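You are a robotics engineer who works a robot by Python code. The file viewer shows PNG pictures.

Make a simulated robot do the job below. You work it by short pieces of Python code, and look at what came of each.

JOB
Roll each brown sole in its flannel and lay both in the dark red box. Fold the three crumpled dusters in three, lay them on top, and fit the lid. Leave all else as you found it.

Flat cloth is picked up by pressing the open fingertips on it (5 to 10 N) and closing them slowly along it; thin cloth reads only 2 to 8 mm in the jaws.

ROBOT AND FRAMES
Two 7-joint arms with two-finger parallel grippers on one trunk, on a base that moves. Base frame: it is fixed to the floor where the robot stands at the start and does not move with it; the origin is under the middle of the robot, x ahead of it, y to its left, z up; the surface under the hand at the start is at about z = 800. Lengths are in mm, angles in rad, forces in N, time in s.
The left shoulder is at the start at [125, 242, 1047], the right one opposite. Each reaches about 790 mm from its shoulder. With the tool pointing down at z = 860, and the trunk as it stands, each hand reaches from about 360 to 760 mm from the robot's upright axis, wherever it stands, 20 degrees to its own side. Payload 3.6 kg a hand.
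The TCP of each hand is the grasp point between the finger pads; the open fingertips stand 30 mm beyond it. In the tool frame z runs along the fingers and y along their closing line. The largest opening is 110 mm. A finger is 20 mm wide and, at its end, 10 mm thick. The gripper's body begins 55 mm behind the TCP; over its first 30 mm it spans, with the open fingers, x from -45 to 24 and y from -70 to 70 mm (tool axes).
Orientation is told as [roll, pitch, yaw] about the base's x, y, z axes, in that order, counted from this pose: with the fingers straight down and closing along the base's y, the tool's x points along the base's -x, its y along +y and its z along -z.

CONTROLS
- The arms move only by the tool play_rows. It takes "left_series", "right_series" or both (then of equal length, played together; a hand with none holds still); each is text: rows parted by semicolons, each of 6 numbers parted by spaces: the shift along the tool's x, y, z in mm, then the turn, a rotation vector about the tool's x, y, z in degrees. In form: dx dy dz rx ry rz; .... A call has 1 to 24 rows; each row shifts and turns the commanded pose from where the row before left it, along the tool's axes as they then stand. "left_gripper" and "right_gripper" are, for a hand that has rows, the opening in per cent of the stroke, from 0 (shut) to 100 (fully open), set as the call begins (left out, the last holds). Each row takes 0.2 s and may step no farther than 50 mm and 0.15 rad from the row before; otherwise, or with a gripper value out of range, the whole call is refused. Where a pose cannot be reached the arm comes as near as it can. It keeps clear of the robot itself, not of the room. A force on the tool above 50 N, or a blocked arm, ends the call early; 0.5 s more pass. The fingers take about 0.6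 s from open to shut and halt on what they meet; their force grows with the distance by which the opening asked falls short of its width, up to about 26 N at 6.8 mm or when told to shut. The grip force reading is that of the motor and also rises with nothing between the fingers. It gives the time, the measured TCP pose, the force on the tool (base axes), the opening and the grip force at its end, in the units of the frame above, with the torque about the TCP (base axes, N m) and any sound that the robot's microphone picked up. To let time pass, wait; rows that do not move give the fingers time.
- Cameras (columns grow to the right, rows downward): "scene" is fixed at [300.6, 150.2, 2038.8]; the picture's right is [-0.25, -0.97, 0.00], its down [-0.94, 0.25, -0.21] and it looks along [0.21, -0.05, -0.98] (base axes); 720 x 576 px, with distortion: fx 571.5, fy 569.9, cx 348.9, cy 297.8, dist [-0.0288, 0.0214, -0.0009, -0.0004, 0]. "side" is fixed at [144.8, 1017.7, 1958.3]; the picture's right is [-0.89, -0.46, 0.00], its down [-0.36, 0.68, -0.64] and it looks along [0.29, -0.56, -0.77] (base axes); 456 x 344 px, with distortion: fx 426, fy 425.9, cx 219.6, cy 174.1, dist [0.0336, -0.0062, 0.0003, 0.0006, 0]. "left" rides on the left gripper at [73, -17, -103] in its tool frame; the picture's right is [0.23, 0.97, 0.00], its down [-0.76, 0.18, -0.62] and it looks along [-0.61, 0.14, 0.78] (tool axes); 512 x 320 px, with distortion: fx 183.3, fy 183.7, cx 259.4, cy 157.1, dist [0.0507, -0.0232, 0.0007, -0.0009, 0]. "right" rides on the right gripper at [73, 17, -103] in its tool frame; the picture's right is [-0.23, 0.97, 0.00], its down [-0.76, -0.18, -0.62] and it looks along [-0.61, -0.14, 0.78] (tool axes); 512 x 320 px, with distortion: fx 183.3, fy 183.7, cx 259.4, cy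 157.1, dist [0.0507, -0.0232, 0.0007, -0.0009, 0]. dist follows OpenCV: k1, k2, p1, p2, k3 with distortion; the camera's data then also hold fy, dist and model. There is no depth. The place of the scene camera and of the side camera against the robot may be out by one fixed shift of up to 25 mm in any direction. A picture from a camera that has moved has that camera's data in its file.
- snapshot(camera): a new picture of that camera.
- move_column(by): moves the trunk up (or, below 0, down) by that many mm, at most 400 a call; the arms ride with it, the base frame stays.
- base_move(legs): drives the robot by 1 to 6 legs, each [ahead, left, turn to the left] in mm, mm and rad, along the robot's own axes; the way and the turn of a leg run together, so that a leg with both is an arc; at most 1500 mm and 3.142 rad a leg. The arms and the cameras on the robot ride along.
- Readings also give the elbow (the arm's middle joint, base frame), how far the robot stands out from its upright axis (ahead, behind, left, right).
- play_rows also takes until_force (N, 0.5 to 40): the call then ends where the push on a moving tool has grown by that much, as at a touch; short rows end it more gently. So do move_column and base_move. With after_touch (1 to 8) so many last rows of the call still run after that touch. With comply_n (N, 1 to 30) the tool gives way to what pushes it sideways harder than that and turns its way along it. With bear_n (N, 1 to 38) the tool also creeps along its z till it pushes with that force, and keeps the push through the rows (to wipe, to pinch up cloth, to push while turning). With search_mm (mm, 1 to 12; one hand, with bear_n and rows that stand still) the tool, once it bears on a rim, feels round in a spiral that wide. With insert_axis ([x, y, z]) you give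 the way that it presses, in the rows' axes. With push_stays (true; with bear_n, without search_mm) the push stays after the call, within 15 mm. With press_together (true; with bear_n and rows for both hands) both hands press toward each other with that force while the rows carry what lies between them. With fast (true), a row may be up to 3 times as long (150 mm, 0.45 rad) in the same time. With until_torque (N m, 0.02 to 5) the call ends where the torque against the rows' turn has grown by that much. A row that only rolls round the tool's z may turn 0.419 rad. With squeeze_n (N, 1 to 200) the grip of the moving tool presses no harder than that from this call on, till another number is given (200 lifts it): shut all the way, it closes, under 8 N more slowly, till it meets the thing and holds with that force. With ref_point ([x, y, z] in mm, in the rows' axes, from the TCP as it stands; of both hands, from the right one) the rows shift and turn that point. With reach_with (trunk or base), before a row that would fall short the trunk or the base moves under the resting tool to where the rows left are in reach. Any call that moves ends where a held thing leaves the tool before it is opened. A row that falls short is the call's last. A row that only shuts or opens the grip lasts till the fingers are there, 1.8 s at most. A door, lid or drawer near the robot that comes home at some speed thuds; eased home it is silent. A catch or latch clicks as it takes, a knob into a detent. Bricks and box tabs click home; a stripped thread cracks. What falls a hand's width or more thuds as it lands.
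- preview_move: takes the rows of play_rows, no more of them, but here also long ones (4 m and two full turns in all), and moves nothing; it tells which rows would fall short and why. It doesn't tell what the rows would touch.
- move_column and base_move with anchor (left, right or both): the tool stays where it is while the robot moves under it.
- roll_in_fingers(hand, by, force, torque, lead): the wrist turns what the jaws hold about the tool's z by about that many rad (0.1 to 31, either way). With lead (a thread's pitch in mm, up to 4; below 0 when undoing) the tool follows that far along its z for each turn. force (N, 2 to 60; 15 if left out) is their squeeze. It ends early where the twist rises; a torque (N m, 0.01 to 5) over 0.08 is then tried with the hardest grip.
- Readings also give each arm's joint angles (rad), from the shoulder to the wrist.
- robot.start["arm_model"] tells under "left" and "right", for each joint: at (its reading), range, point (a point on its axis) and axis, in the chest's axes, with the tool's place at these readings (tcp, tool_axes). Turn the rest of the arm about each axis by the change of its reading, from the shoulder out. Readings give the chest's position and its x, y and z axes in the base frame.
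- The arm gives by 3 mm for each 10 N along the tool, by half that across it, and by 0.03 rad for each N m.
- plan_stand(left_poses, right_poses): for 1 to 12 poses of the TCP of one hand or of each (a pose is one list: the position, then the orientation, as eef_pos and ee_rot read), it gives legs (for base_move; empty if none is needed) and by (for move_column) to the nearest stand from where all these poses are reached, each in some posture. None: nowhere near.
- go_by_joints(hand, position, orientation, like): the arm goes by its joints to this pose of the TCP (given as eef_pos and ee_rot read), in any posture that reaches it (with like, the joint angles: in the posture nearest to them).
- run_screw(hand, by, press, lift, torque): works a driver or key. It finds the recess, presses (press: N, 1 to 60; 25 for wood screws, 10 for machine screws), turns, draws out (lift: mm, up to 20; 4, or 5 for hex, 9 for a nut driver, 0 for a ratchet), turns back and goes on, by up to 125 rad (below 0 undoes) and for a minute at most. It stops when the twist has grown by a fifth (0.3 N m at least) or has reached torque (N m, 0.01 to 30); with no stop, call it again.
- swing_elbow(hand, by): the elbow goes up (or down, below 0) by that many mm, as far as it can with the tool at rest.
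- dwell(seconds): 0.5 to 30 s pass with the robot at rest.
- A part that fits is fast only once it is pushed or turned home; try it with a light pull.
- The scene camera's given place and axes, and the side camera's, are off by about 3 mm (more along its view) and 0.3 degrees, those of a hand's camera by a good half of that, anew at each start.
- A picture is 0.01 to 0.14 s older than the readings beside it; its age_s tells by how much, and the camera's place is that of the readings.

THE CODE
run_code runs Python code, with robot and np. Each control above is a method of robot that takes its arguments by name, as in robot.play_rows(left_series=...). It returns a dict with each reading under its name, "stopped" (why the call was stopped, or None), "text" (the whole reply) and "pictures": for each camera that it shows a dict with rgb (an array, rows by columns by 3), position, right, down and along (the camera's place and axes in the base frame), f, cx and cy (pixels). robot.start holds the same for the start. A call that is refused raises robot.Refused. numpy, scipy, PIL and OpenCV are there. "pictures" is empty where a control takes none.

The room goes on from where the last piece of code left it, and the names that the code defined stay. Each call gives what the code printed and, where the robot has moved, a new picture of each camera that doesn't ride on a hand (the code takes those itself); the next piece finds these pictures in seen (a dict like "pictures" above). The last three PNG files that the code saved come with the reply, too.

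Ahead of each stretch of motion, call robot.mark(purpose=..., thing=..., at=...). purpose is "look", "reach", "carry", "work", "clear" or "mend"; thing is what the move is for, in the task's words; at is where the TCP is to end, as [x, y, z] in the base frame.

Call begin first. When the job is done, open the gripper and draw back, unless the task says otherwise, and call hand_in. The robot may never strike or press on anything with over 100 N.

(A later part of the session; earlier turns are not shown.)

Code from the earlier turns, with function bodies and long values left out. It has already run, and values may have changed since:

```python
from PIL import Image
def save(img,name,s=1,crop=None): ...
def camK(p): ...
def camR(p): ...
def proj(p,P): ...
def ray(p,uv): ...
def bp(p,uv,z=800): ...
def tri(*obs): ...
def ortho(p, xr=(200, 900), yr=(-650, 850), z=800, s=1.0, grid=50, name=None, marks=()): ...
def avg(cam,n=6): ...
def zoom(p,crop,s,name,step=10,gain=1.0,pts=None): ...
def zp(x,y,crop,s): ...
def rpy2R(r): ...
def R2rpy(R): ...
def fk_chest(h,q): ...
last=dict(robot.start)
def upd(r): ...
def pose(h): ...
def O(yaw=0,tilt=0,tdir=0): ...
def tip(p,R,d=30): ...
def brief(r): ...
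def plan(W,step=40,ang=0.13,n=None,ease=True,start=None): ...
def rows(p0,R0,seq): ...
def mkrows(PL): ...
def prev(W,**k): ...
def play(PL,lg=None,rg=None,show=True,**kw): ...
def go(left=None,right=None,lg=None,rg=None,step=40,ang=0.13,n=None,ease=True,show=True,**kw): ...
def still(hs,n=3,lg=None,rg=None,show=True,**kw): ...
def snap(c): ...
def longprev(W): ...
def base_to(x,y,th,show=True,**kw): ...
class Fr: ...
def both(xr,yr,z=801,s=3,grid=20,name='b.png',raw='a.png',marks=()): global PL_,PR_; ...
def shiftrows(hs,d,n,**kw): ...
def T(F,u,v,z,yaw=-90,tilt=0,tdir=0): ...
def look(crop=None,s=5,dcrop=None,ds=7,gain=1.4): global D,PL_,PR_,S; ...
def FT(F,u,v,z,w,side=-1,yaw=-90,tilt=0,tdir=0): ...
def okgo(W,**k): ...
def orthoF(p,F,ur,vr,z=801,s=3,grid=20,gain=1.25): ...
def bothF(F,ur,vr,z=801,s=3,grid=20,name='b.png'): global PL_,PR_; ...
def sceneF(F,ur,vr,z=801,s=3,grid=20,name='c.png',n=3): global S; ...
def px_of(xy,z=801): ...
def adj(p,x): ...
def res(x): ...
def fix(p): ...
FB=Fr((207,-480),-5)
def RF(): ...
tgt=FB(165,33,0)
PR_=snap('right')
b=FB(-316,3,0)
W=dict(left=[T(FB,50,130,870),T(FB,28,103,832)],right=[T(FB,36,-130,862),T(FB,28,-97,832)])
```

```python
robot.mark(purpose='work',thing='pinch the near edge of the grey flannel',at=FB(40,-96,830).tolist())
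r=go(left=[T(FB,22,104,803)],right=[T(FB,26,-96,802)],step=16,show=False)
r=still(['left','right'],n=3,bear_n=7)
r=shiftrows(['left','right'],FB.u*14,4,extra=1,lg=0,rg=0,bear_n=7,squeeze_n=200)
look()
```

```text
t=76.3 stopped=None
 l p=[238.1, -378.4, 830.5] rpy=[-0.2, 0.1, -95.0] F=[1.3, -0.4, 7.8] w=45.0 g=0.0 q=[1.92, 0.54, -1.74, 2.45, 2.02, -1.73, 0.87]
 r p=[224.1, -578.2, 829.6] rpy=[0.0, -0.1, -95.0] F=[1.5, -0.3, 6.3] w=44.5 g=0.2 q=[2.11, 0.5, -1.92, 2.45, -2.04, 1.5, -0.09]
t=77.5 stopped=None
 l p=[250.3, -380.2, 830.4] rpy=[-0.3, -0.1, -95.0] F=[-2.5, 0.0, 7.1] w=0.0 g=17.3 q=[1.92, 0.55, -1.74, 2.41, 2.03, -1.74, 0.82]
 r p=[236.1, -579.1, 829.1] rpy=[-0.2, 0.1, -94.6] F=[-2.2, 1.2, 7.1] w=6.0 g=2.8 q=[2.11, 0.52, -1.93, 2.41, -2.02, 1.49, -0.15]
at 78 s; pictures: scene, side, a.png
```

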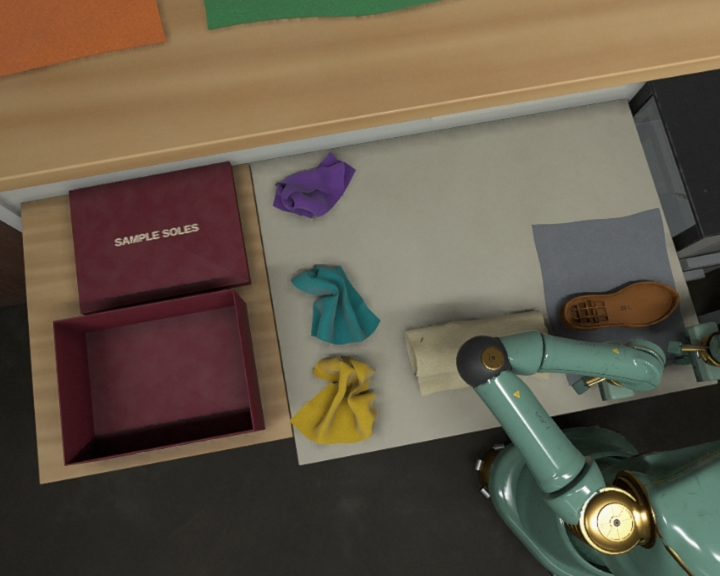

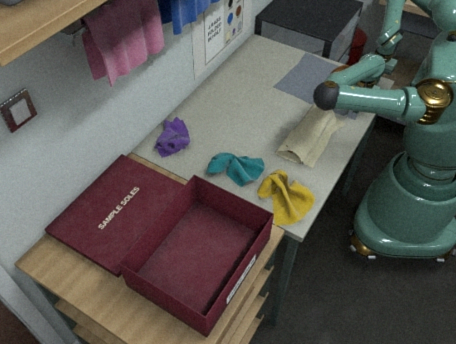

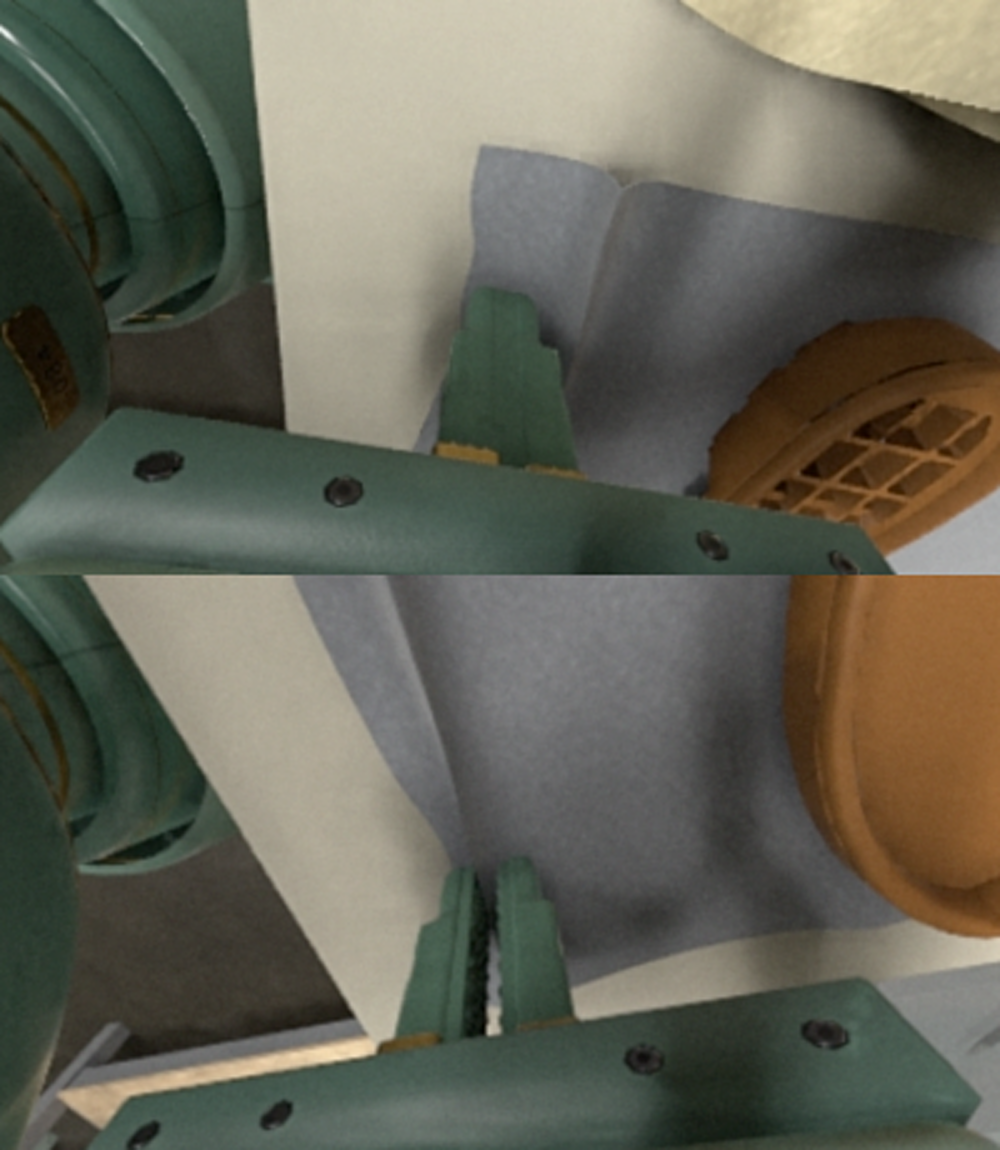

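```python
robot.mark(purpose='mend',thing='pinch the near edge of the grey flannel again (left)',at=FB(44,104,830).tolist())
r=go(left=[T(FB,36,104,815)],n=1,show=False)
r=go(left=[T(FB,42,104,824)],n=2,lg=52)
look(); bothF(FB,(-40,140),(-200,200))
```

```text
t=79.1 stopped=None
 l p=[257.8, -380.2, 853.8] rpy=[0.3, 0.3, -95.0] F=[0.3, 0.2, -0.1] w=51.8 g=0.0 q=[1.99, 0.55, -1.71, 2.4, 2.12, -1.75, 0.8]
 r p=[237.9, -579.3, 829.1] rpy=[0.1, 0.2, -94.9] F=[-0.1, 1.9, 7.0] w=2.0 g=25.1 q=[2.12, 0.52, -1.93, 2.41, -2.03, 1.49, -0.14]
at 79 s; pictures: scene, side, a.png, b.png
```

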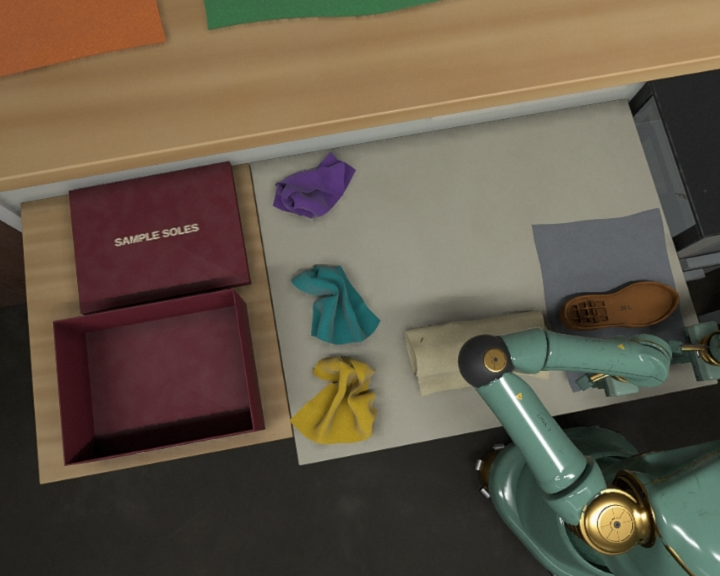

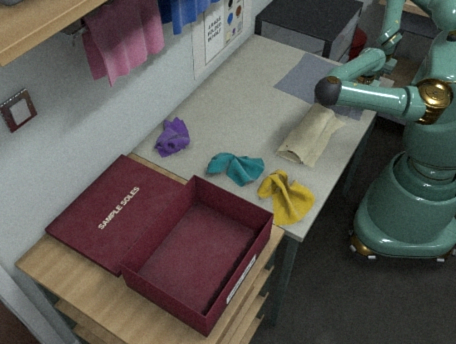

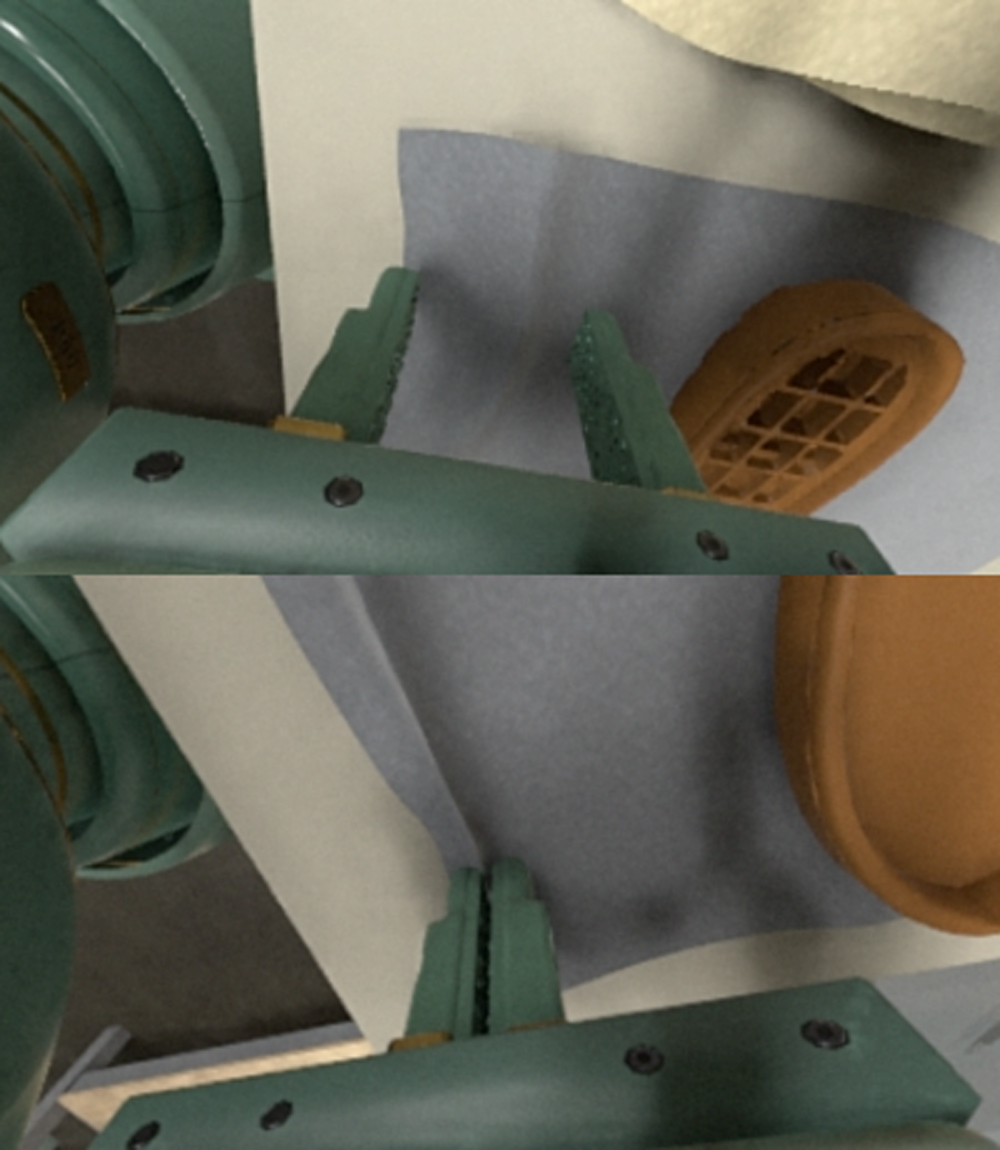

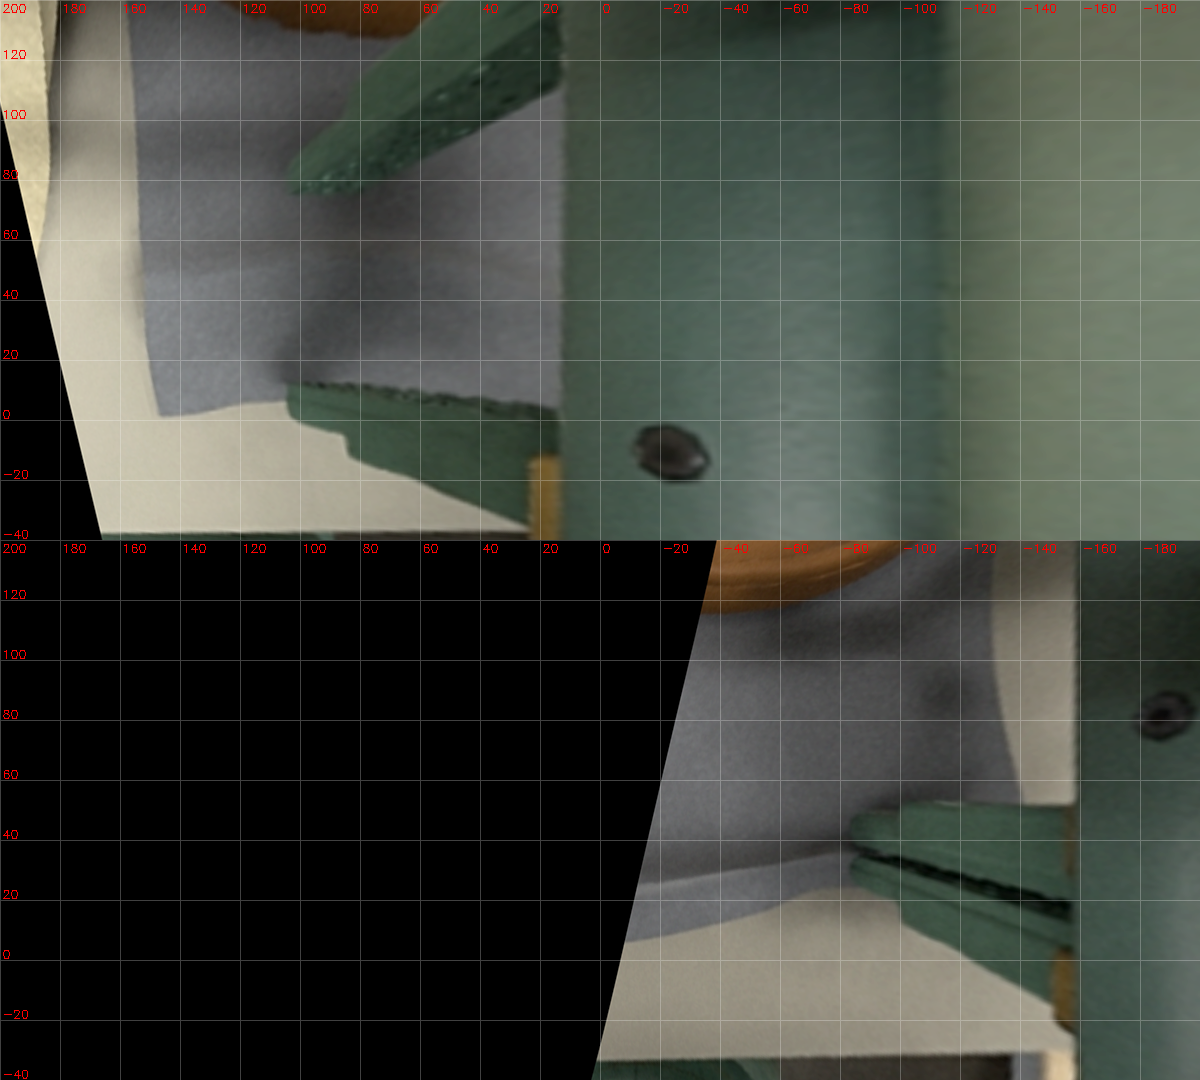

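```python
r=go(left=[T(FB,34,104,803)],step=14,show=False)
r=still(['left'],n=3,bear_n=7)
r=shiftrows(['left'],FB.u*6,4,lg=0,bear_n=7,squeeze_n=7)
look(); Image.open('a.png').save('c.png')
r=shiftrows(['left'],FB.u*8,3,extra=1,lg=0,bear_n=7,squeeze_n=200)
look()
```

```text
t=80.9 stopped=None
 l p=[249.8, -379.3, 830.7] rpy=[0.0, -0.2, -95.1] F=[0.5, -0.3, 10.2] w=51.8 g=0.1 q=[1.92, 0.55, -1.74, 2.42, 2.02, -1.73, 0.82]
 r p=[237.8, -579.3, 829.1] rpy=[0.2, 0.2, -94.9] F=[0.5, 2.3, 6.4] w=2.0 g=25.3 q=[2.11, 0.52, -1.93, 2.41, -2.03, 1.49, -0.14]
t=82.2 stopped=None
 l p=[254.8, -380.4, 830.3] rpy=[-0.5, -0.1, -95.2] F=[-2.4, 0.1, 6.9] w=37.0 g=0.1 q=[1.92, 0.55, -1.74, 2.39, 2.04, -1.73, 0.79]
 r p=[237.7, -579.3, 829.1] rpy=[0.2, 0.2, -94.9] F=[0.8, 1.8, 6.5] w=2.0 g=25.4 q=[2.12, 0.52, -1.93, 2.41, -2.03, 1.49, -0.14]
t=83.4 stopped=None
 l p=[263.5, -380.9, 830.2] rpy=[-0.3, 0.1, -95.0] F=[-1.3, 2.2, 7.0] w=0.0 g=14.1 q=[1.92, 0.56, -1.74, 2.37, 2.04, -1.73, 0.77]
 r p=[237.8, -579.3, 829.1] rpy=[0.1, 0.2, -94.9] F=[0.6, 1.9, 5.8] w=2.0 g=24.8 q=[2.12, 0.52, -1.93, 2.41, -2.03, 1.49, -0.14]
at 83 s; pictures: scene, side, c.png, a.png
```

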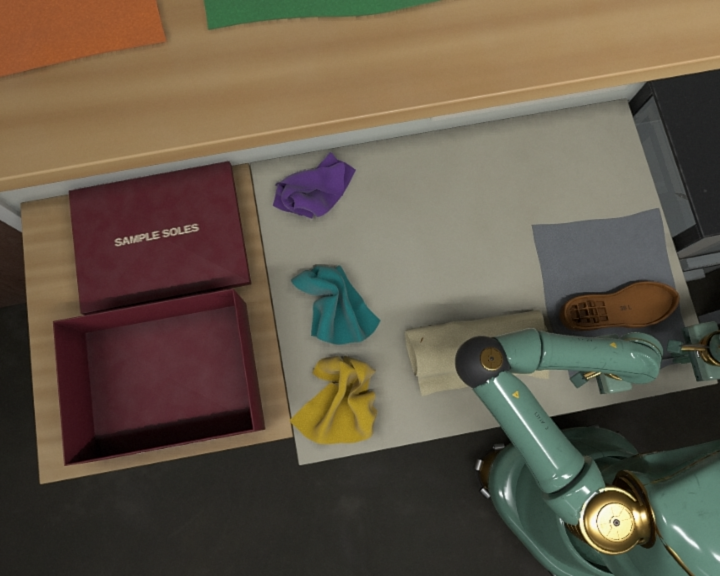

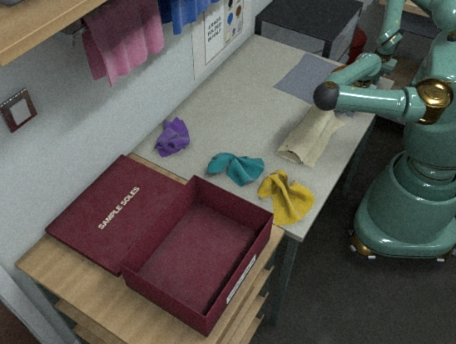

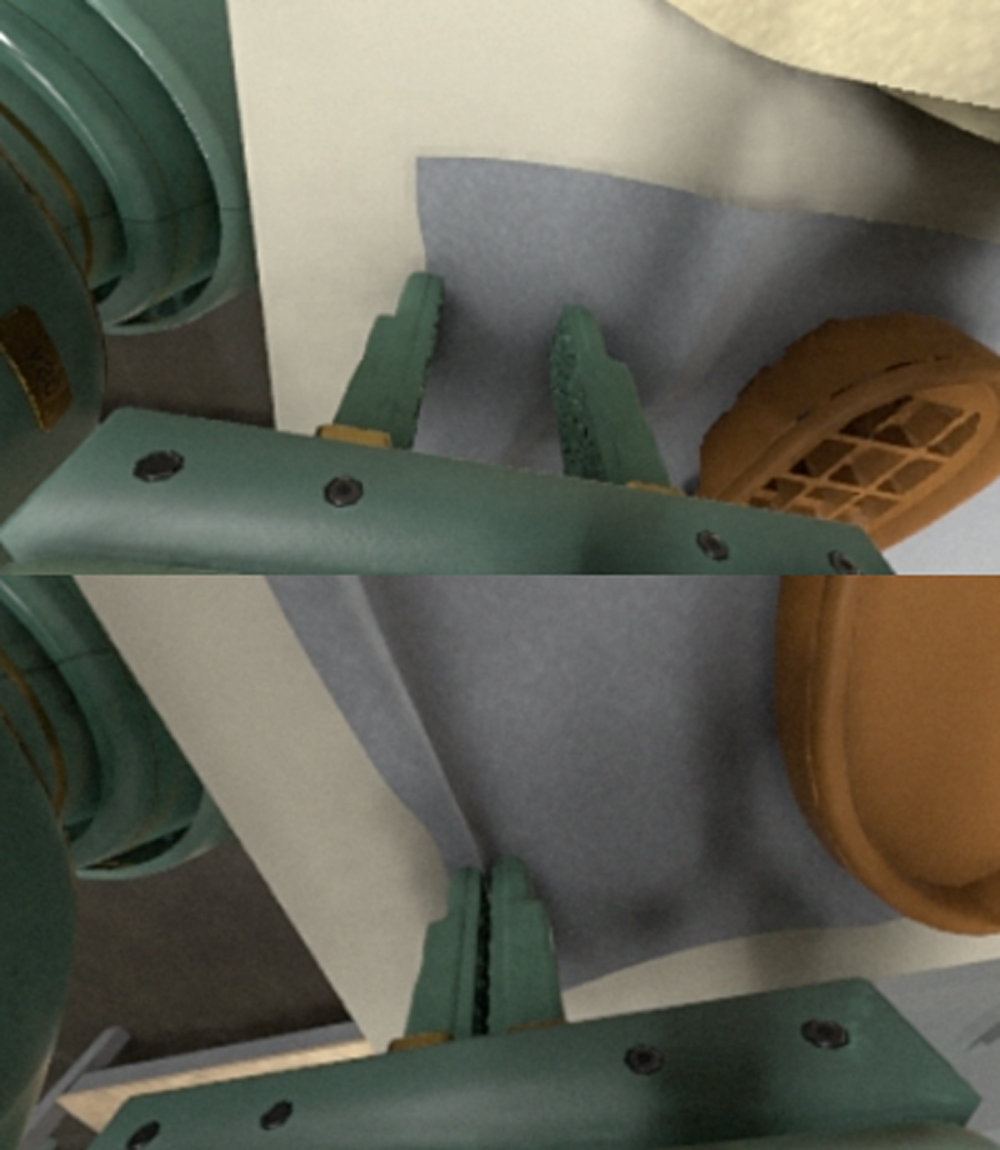

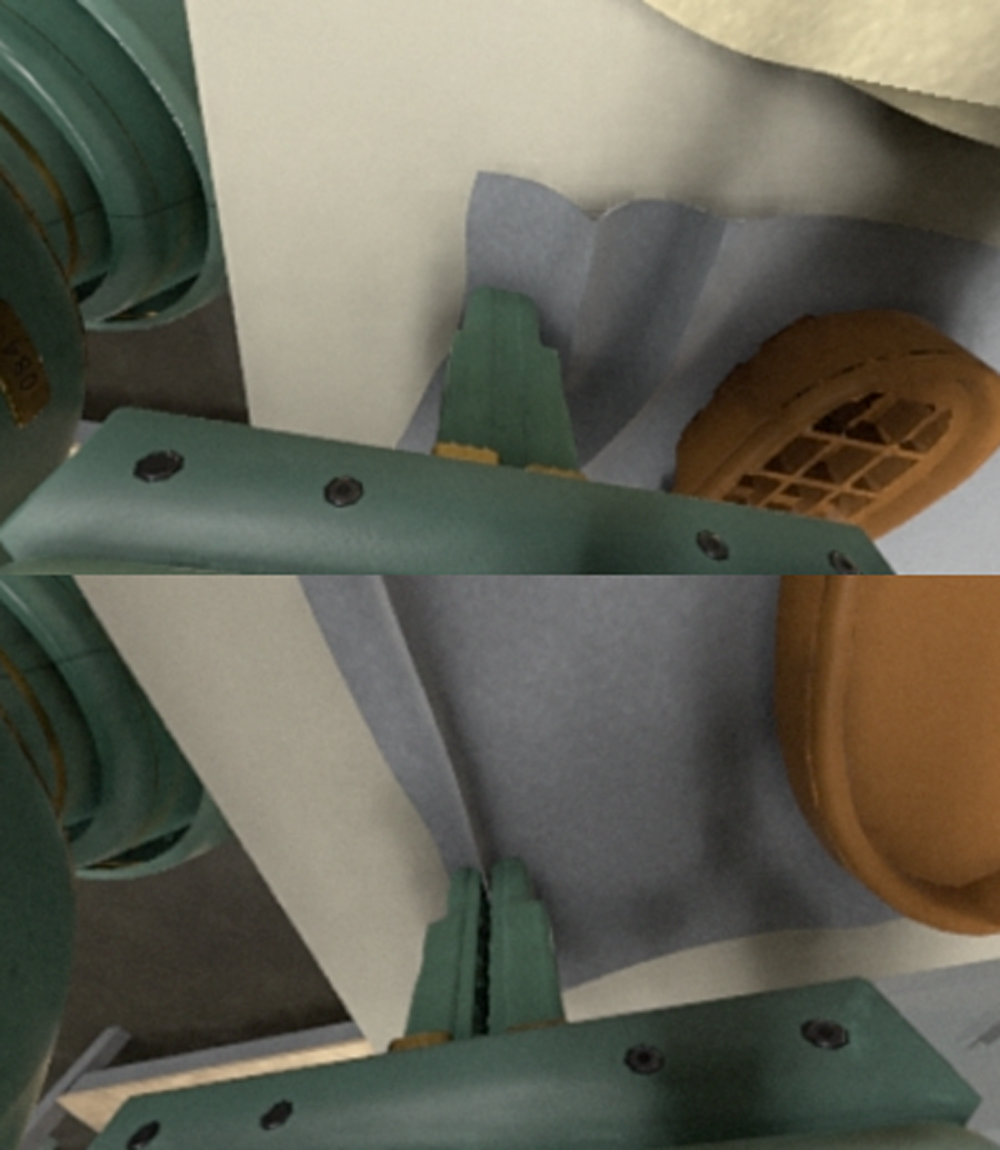

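```python
print('pressed',last['left_ft_force'],last['left_moment'],last['right_ft_force'],last['right_moment'])
r=go(left=[T(FB,48,104,818)],n=1,show=False)
r=go(left=[T(FB,42,104,828,tilt=0.7,tdir=180)],n=2,lg=50)
print('free',last['left_ft_force'],last['left_moment'])
look(); bothF(FB,(-40,140),(-200,200))
```

```text
pressed [-1.3, 2.2, 7.0] [0.01, 0.1, -0.01] [0.6, 1.9, 5.8] [0.03, 0.06, -0.01]
t=85.0 stopped=None
 l p=[259.3, -380.0, 858.5] rpy=[-0.8, -0.3, -94.9] F=[0.4, 0.3, 0.2] w=49.8 g=0.0 q=[2.0, 0.56, -1.7, 2.39, 2.15, -1.73, 0.77]
 r p=[237.9, -579.3, 829.1] rpy=[0.1, 0.2, -94.9] F=[-0.1, 1.7, 6.1] w=2.0 g=25.4 q=[2.12, 0.52, -1.93, 2.41, -2.03, 1.49, -0.14]
free [0.4, 0.3, 0.2] [-0.03, 0.05, -0.01]
at 85 s; pictures: scene, side, a.png, b.png
```

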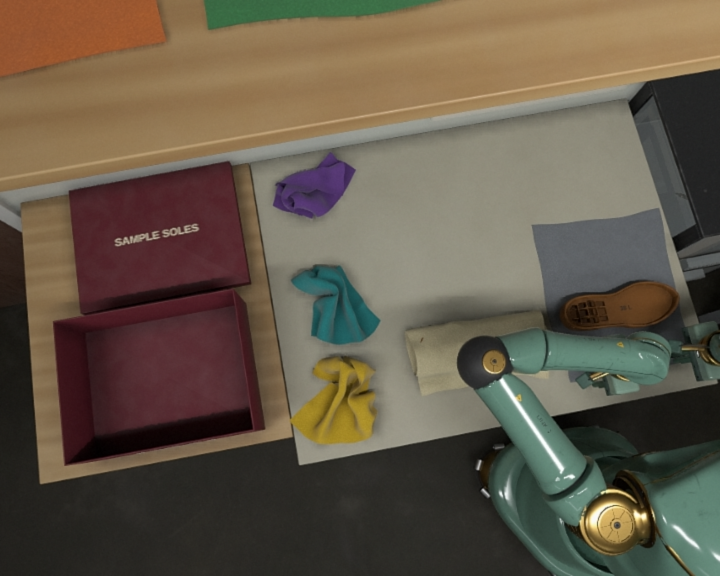

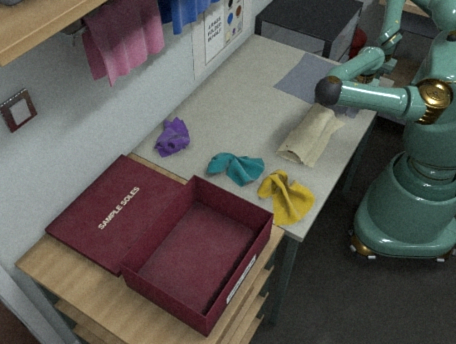

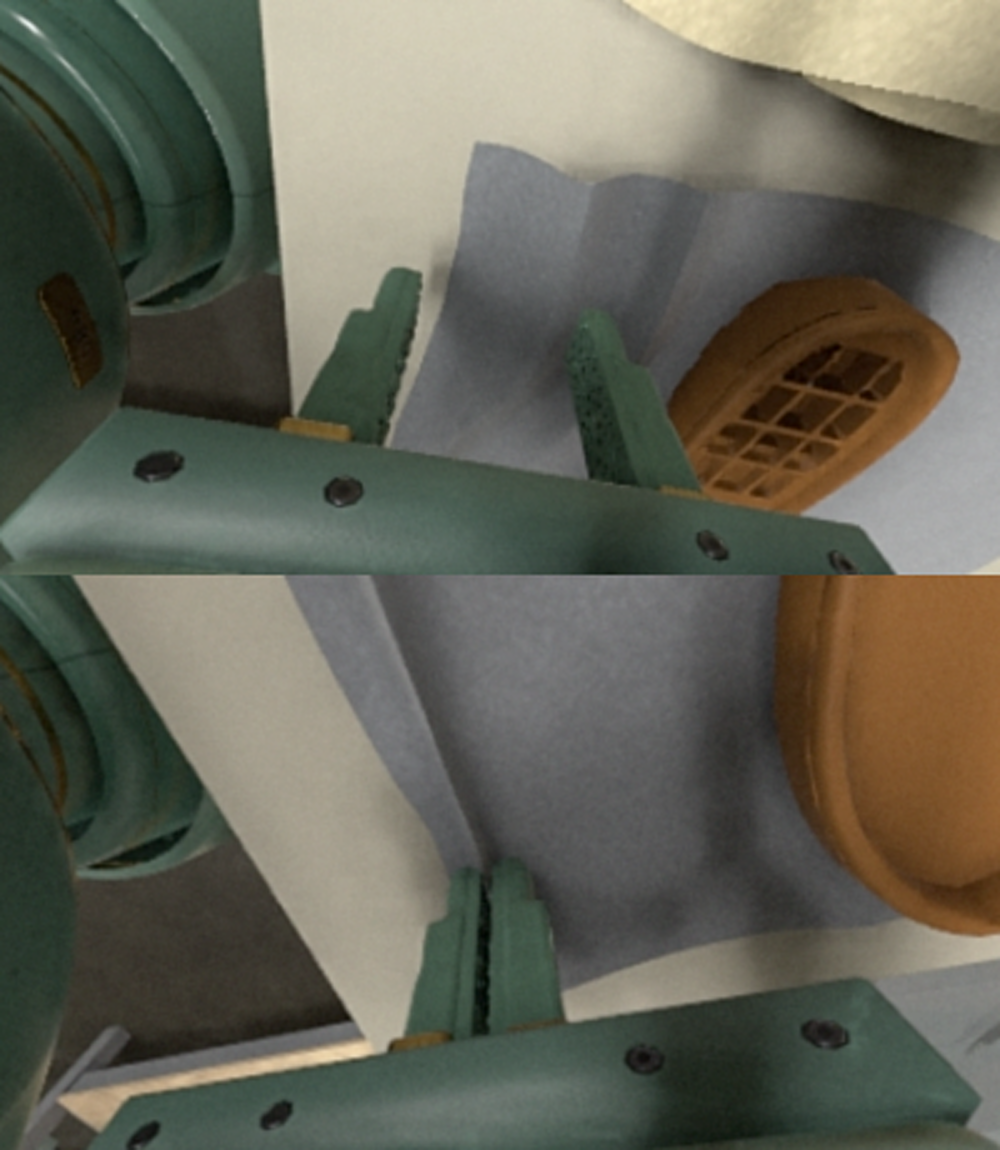

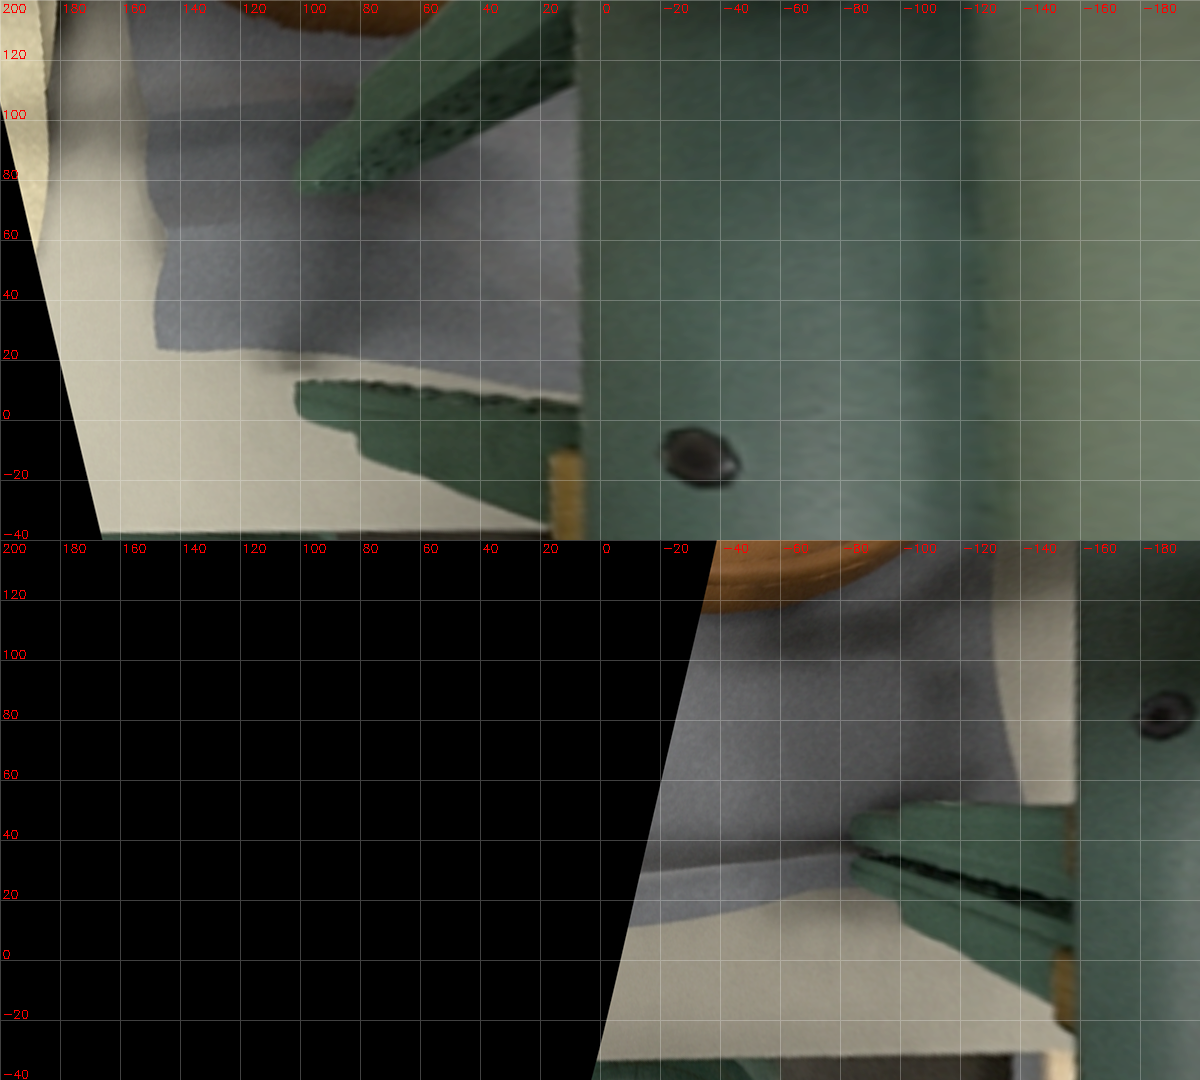

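```python
ZERO={}
def zero(hs):
    for h in hs: ZERO[h]=(np.array(last[h+'_ft_force']),np.array(last[h+'_moment']))
def cop(h):
    p,R=pose(h); F=R.T@(np.array(last[h+'_ft_force'])-ZERO[h][0]); M=R.T@(np.array(last[h+'_moment'])-ZERO[h][1])*1000
    # r=(x,y,30): Mx=y*Fz-30*Fy ; My=30*Fx-x*Fz
    return round(-F[2],1), round((30*F[0]-M[1])/F[2],1), round((M[0]+30*F[1])/F[2],1)
zero(['left'])
r=go(left=[T(FB,45,88,803,tilt=0.7,tdir=180)],step=14,show=False); zero(['left']); print(ZERO)
r=still(['left'],n=4,bear_n=8); print('load, cop x, cop y',cop('left'))
look(); bothF(FB,(-40,140),(-200,200))
```

```text
{'left': (array([0.4, 0.4, 0.2]), array([-0.05,  0.05,  0.01]))}
t=87.1 stopped=None
 l p=[259.8, -396.4, 830.2] rpy=[-0.6, 0.1, -94.9] F=[1.2, -0.1, 6.7] w=49.8 g=0.1 q=[1.93, 0.49, -1.74, 2.34, 2.05, -1.71, 0.8]
 r p=[237.8, -579.3, 829.1] rpy=[0.1, 0.2, -94.9] F=[0.3, 2.3, 6.9] w=2.0 g=25.3 q=[2.11, 0.52, -1.93, 2.41, -2.03, 1.49, -0.14]
load, cop x, cop y (np.float64(6.5), np.float64(3.8), np.float64(0.9))
at 87 s; pictures: scene, side, a.png, b.png
```

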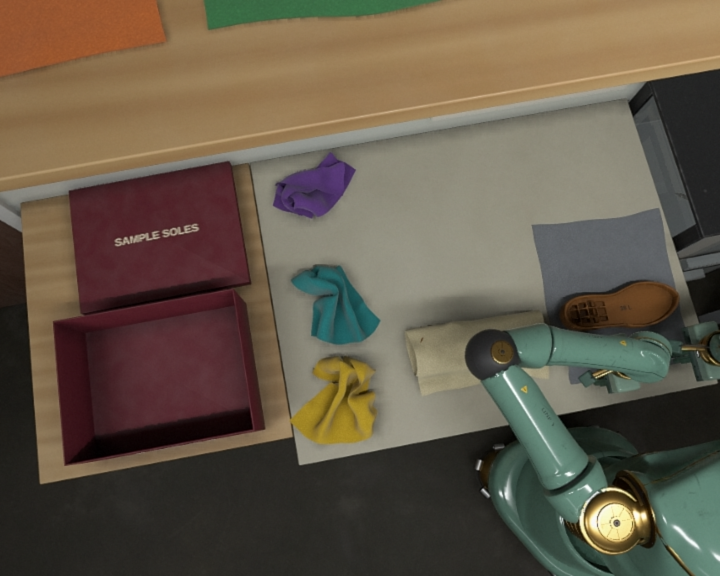

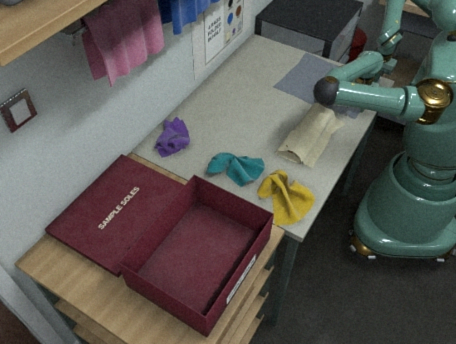

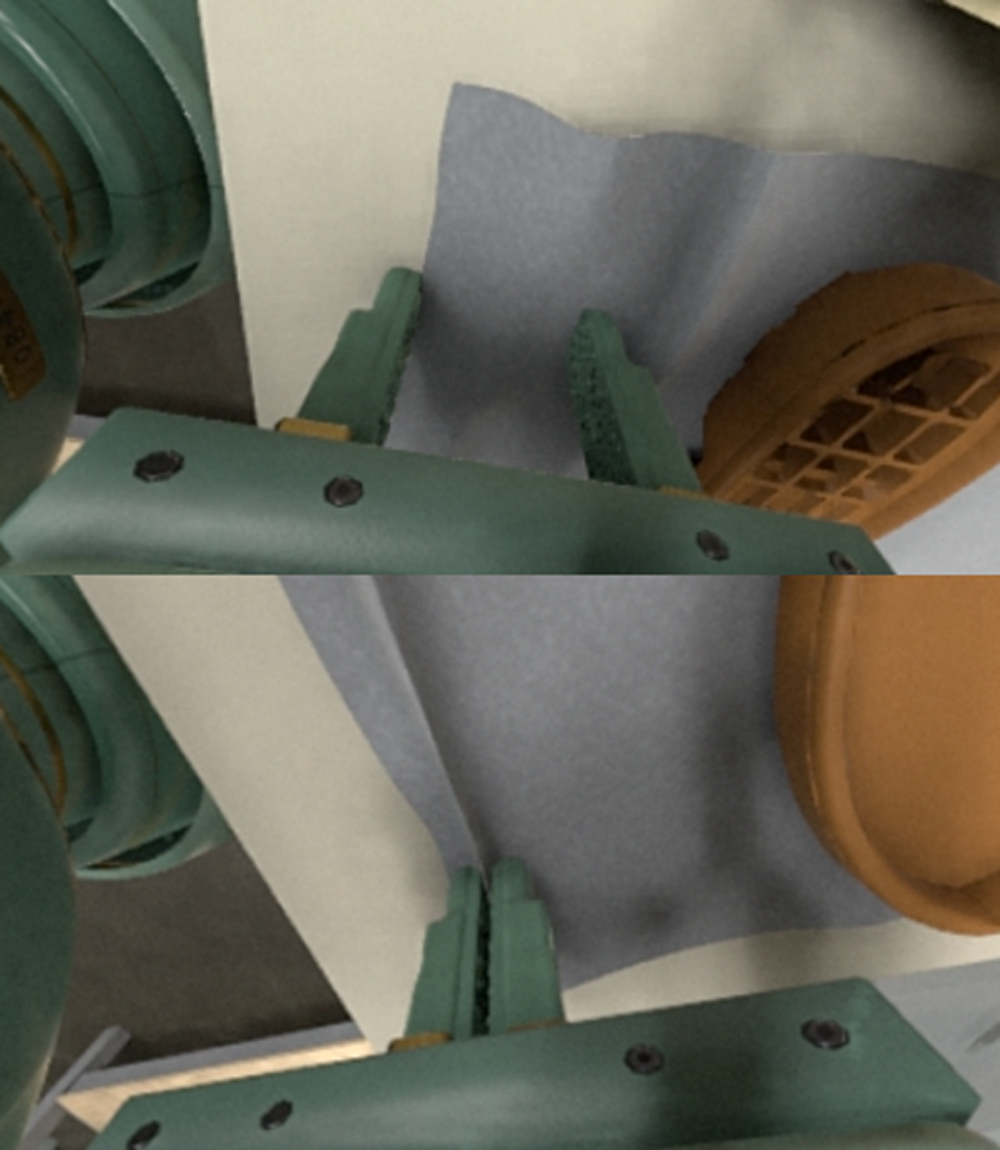

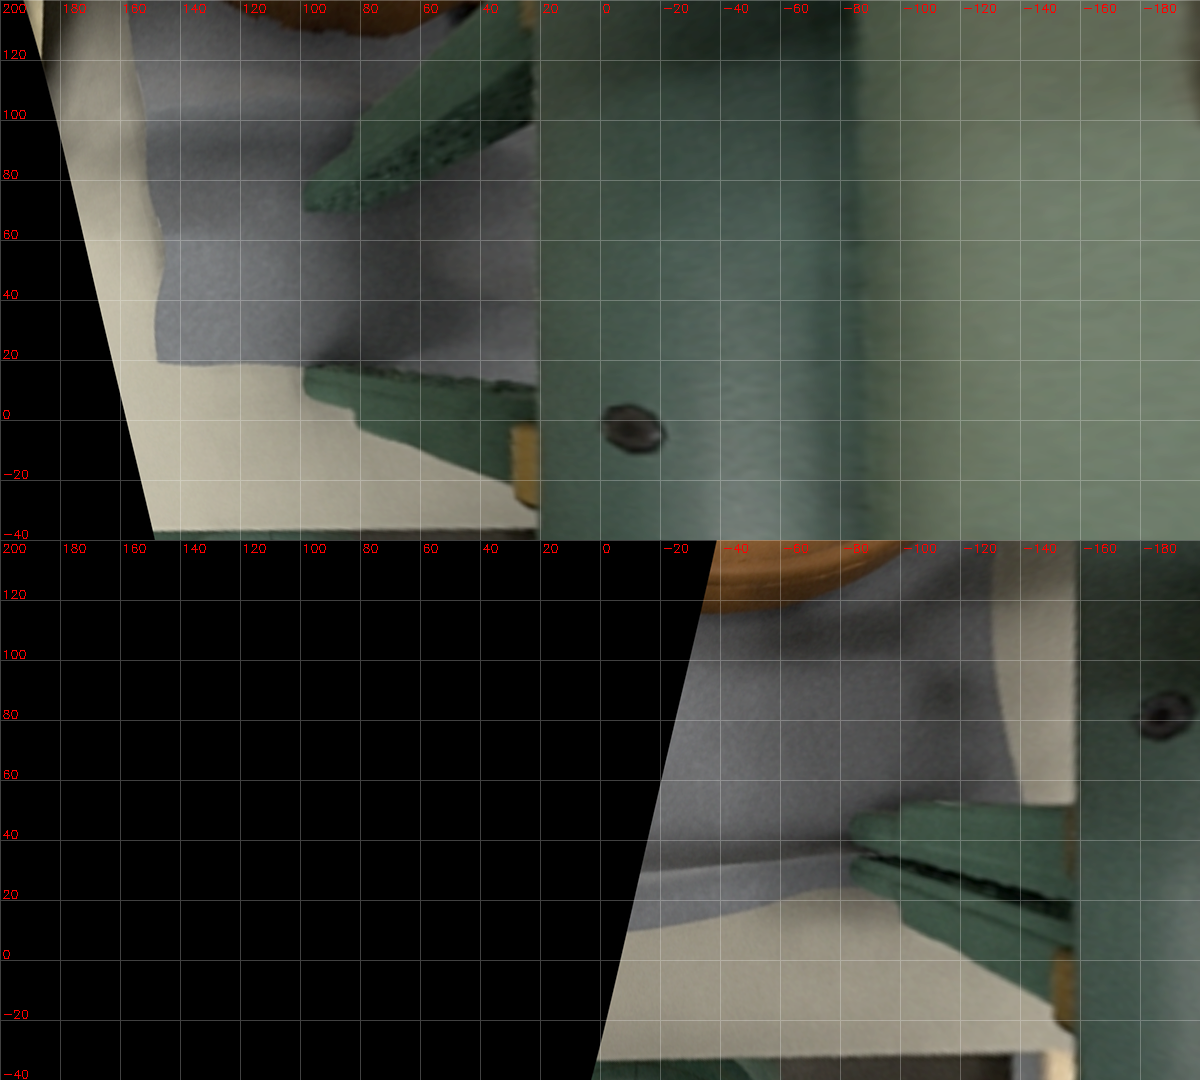

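```python
r=still(['left'],n=4,lg=0,bear_n=8,squeeze_n=7); print(cop('left'))
look()
```

```text
t=91.3 stopped=None
 l p=[260.0, -396.5, 830.3] rpy=[-0.4, -0.1, -95.0] F=[1.2, -0.3, 6.3] w=3.5 g=6.2 q=[1.93, 0.5, -1.74, 2.34, 2.04, -1.71, 0.79]
 r p=[237.8, -579.3, 829.1] rpy=[0.1, 0.2, -94.9] F=[0.2, 2.1, 6.8] w=2.0 g=25.3 q=[2.12, 0.52, -1.93, 2.41, -2.03, 1.49, -0.14]
(np.float64(6.1), np.float64(8.5), np.float64(0.5))
at 91 s; pictures: scene, side, a.png
```

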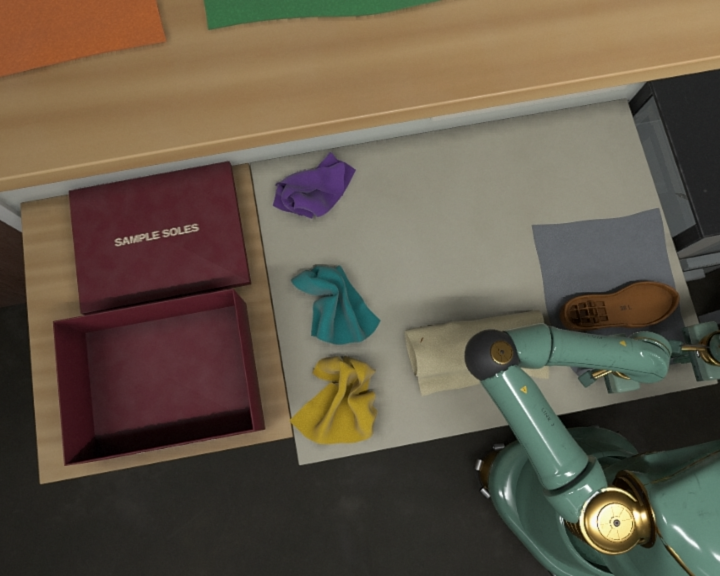

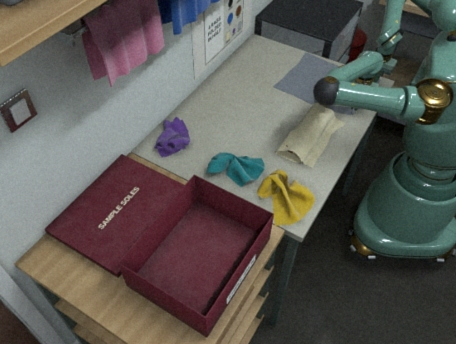

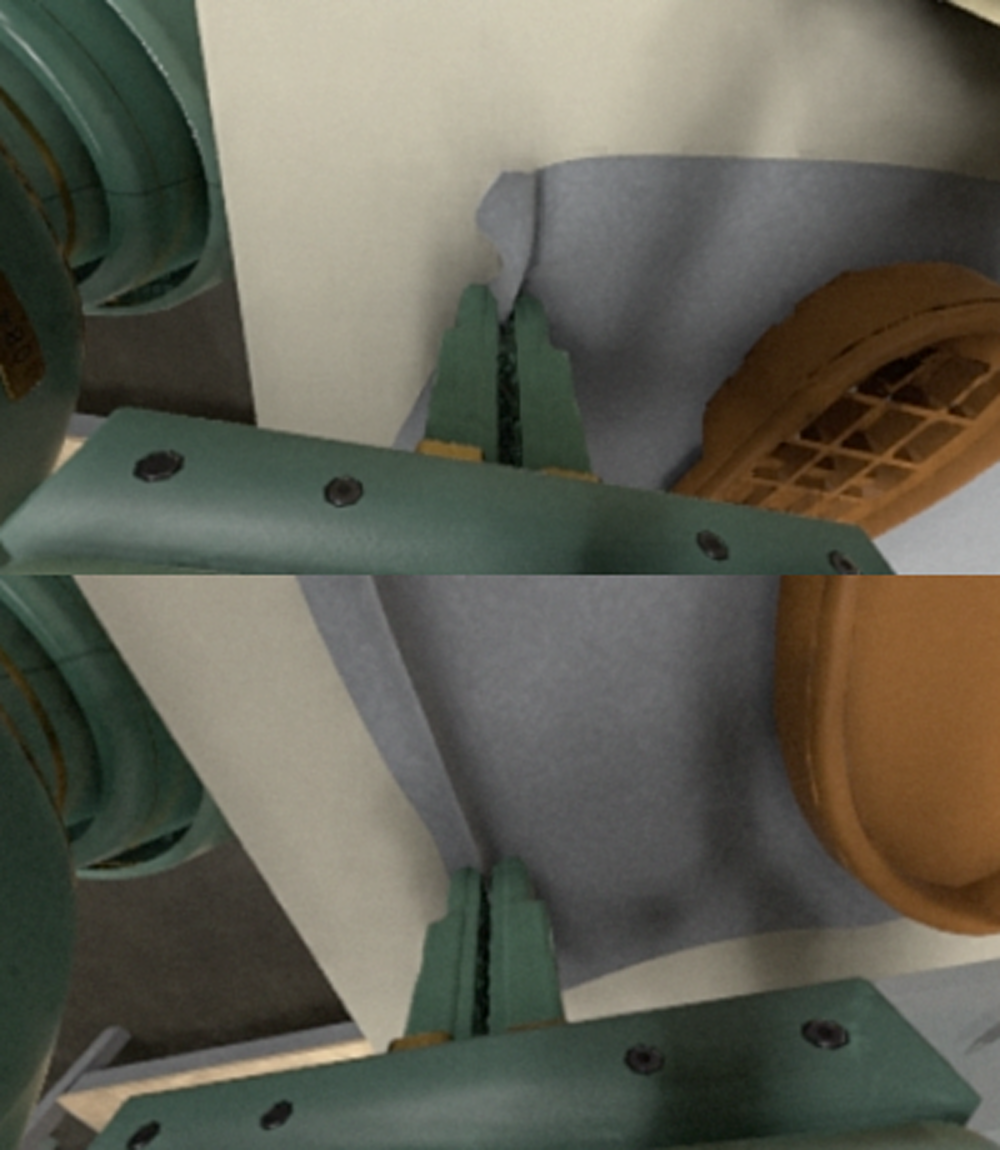

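```python
robot.mark(purpose='work',thing='roll the grey flannel over the sole',at=FB(200,-96,865).tolist())
Lp=[(52,825,2),(75,857,6),(110,874,11),(146,872,16),(170,854,20)]
Rp=[(47,825,2),(70,856,6),(105,871,11),(140,867,16),(163,846,20)]
W=dict(left=[T(FB,u,87,z,tilt=t,tdir=180) for u,z,t in Lp],right=[T(FB,u,-95,z,tilt=t,tdir=180) for u,z,t in Rp])
r=okgo(W,step=22,lg=0,rg=0,squeeze_n=200)
look(); sceneF(FB,(20,300),(-200,200),z=825)
```

```text
10 rows: every row is in reach
t=93.8 stopped=None
 l p=[394.4, -409.6, 878.7] rpy=[-20.4, 0.2, -95.1] F=[-0.1, -0.1, 0.2] w=2.2 g=3.3 q=[1.98, 0.39, -1.7, 1.57, 2.66, -2.0, 0.25]
 r p=[371.5, -590.1, 871.5] rpy=[-20.0, 0.0, -94.7] F=[-0.4, 0.3, -0.9] w=2.0 g=25.3 q=[2.12, 0.43, -1.92, 1.65, -1.58, 1.78, -1.03]
at 94 s; pictures: scene, side, a.png, c.png
```

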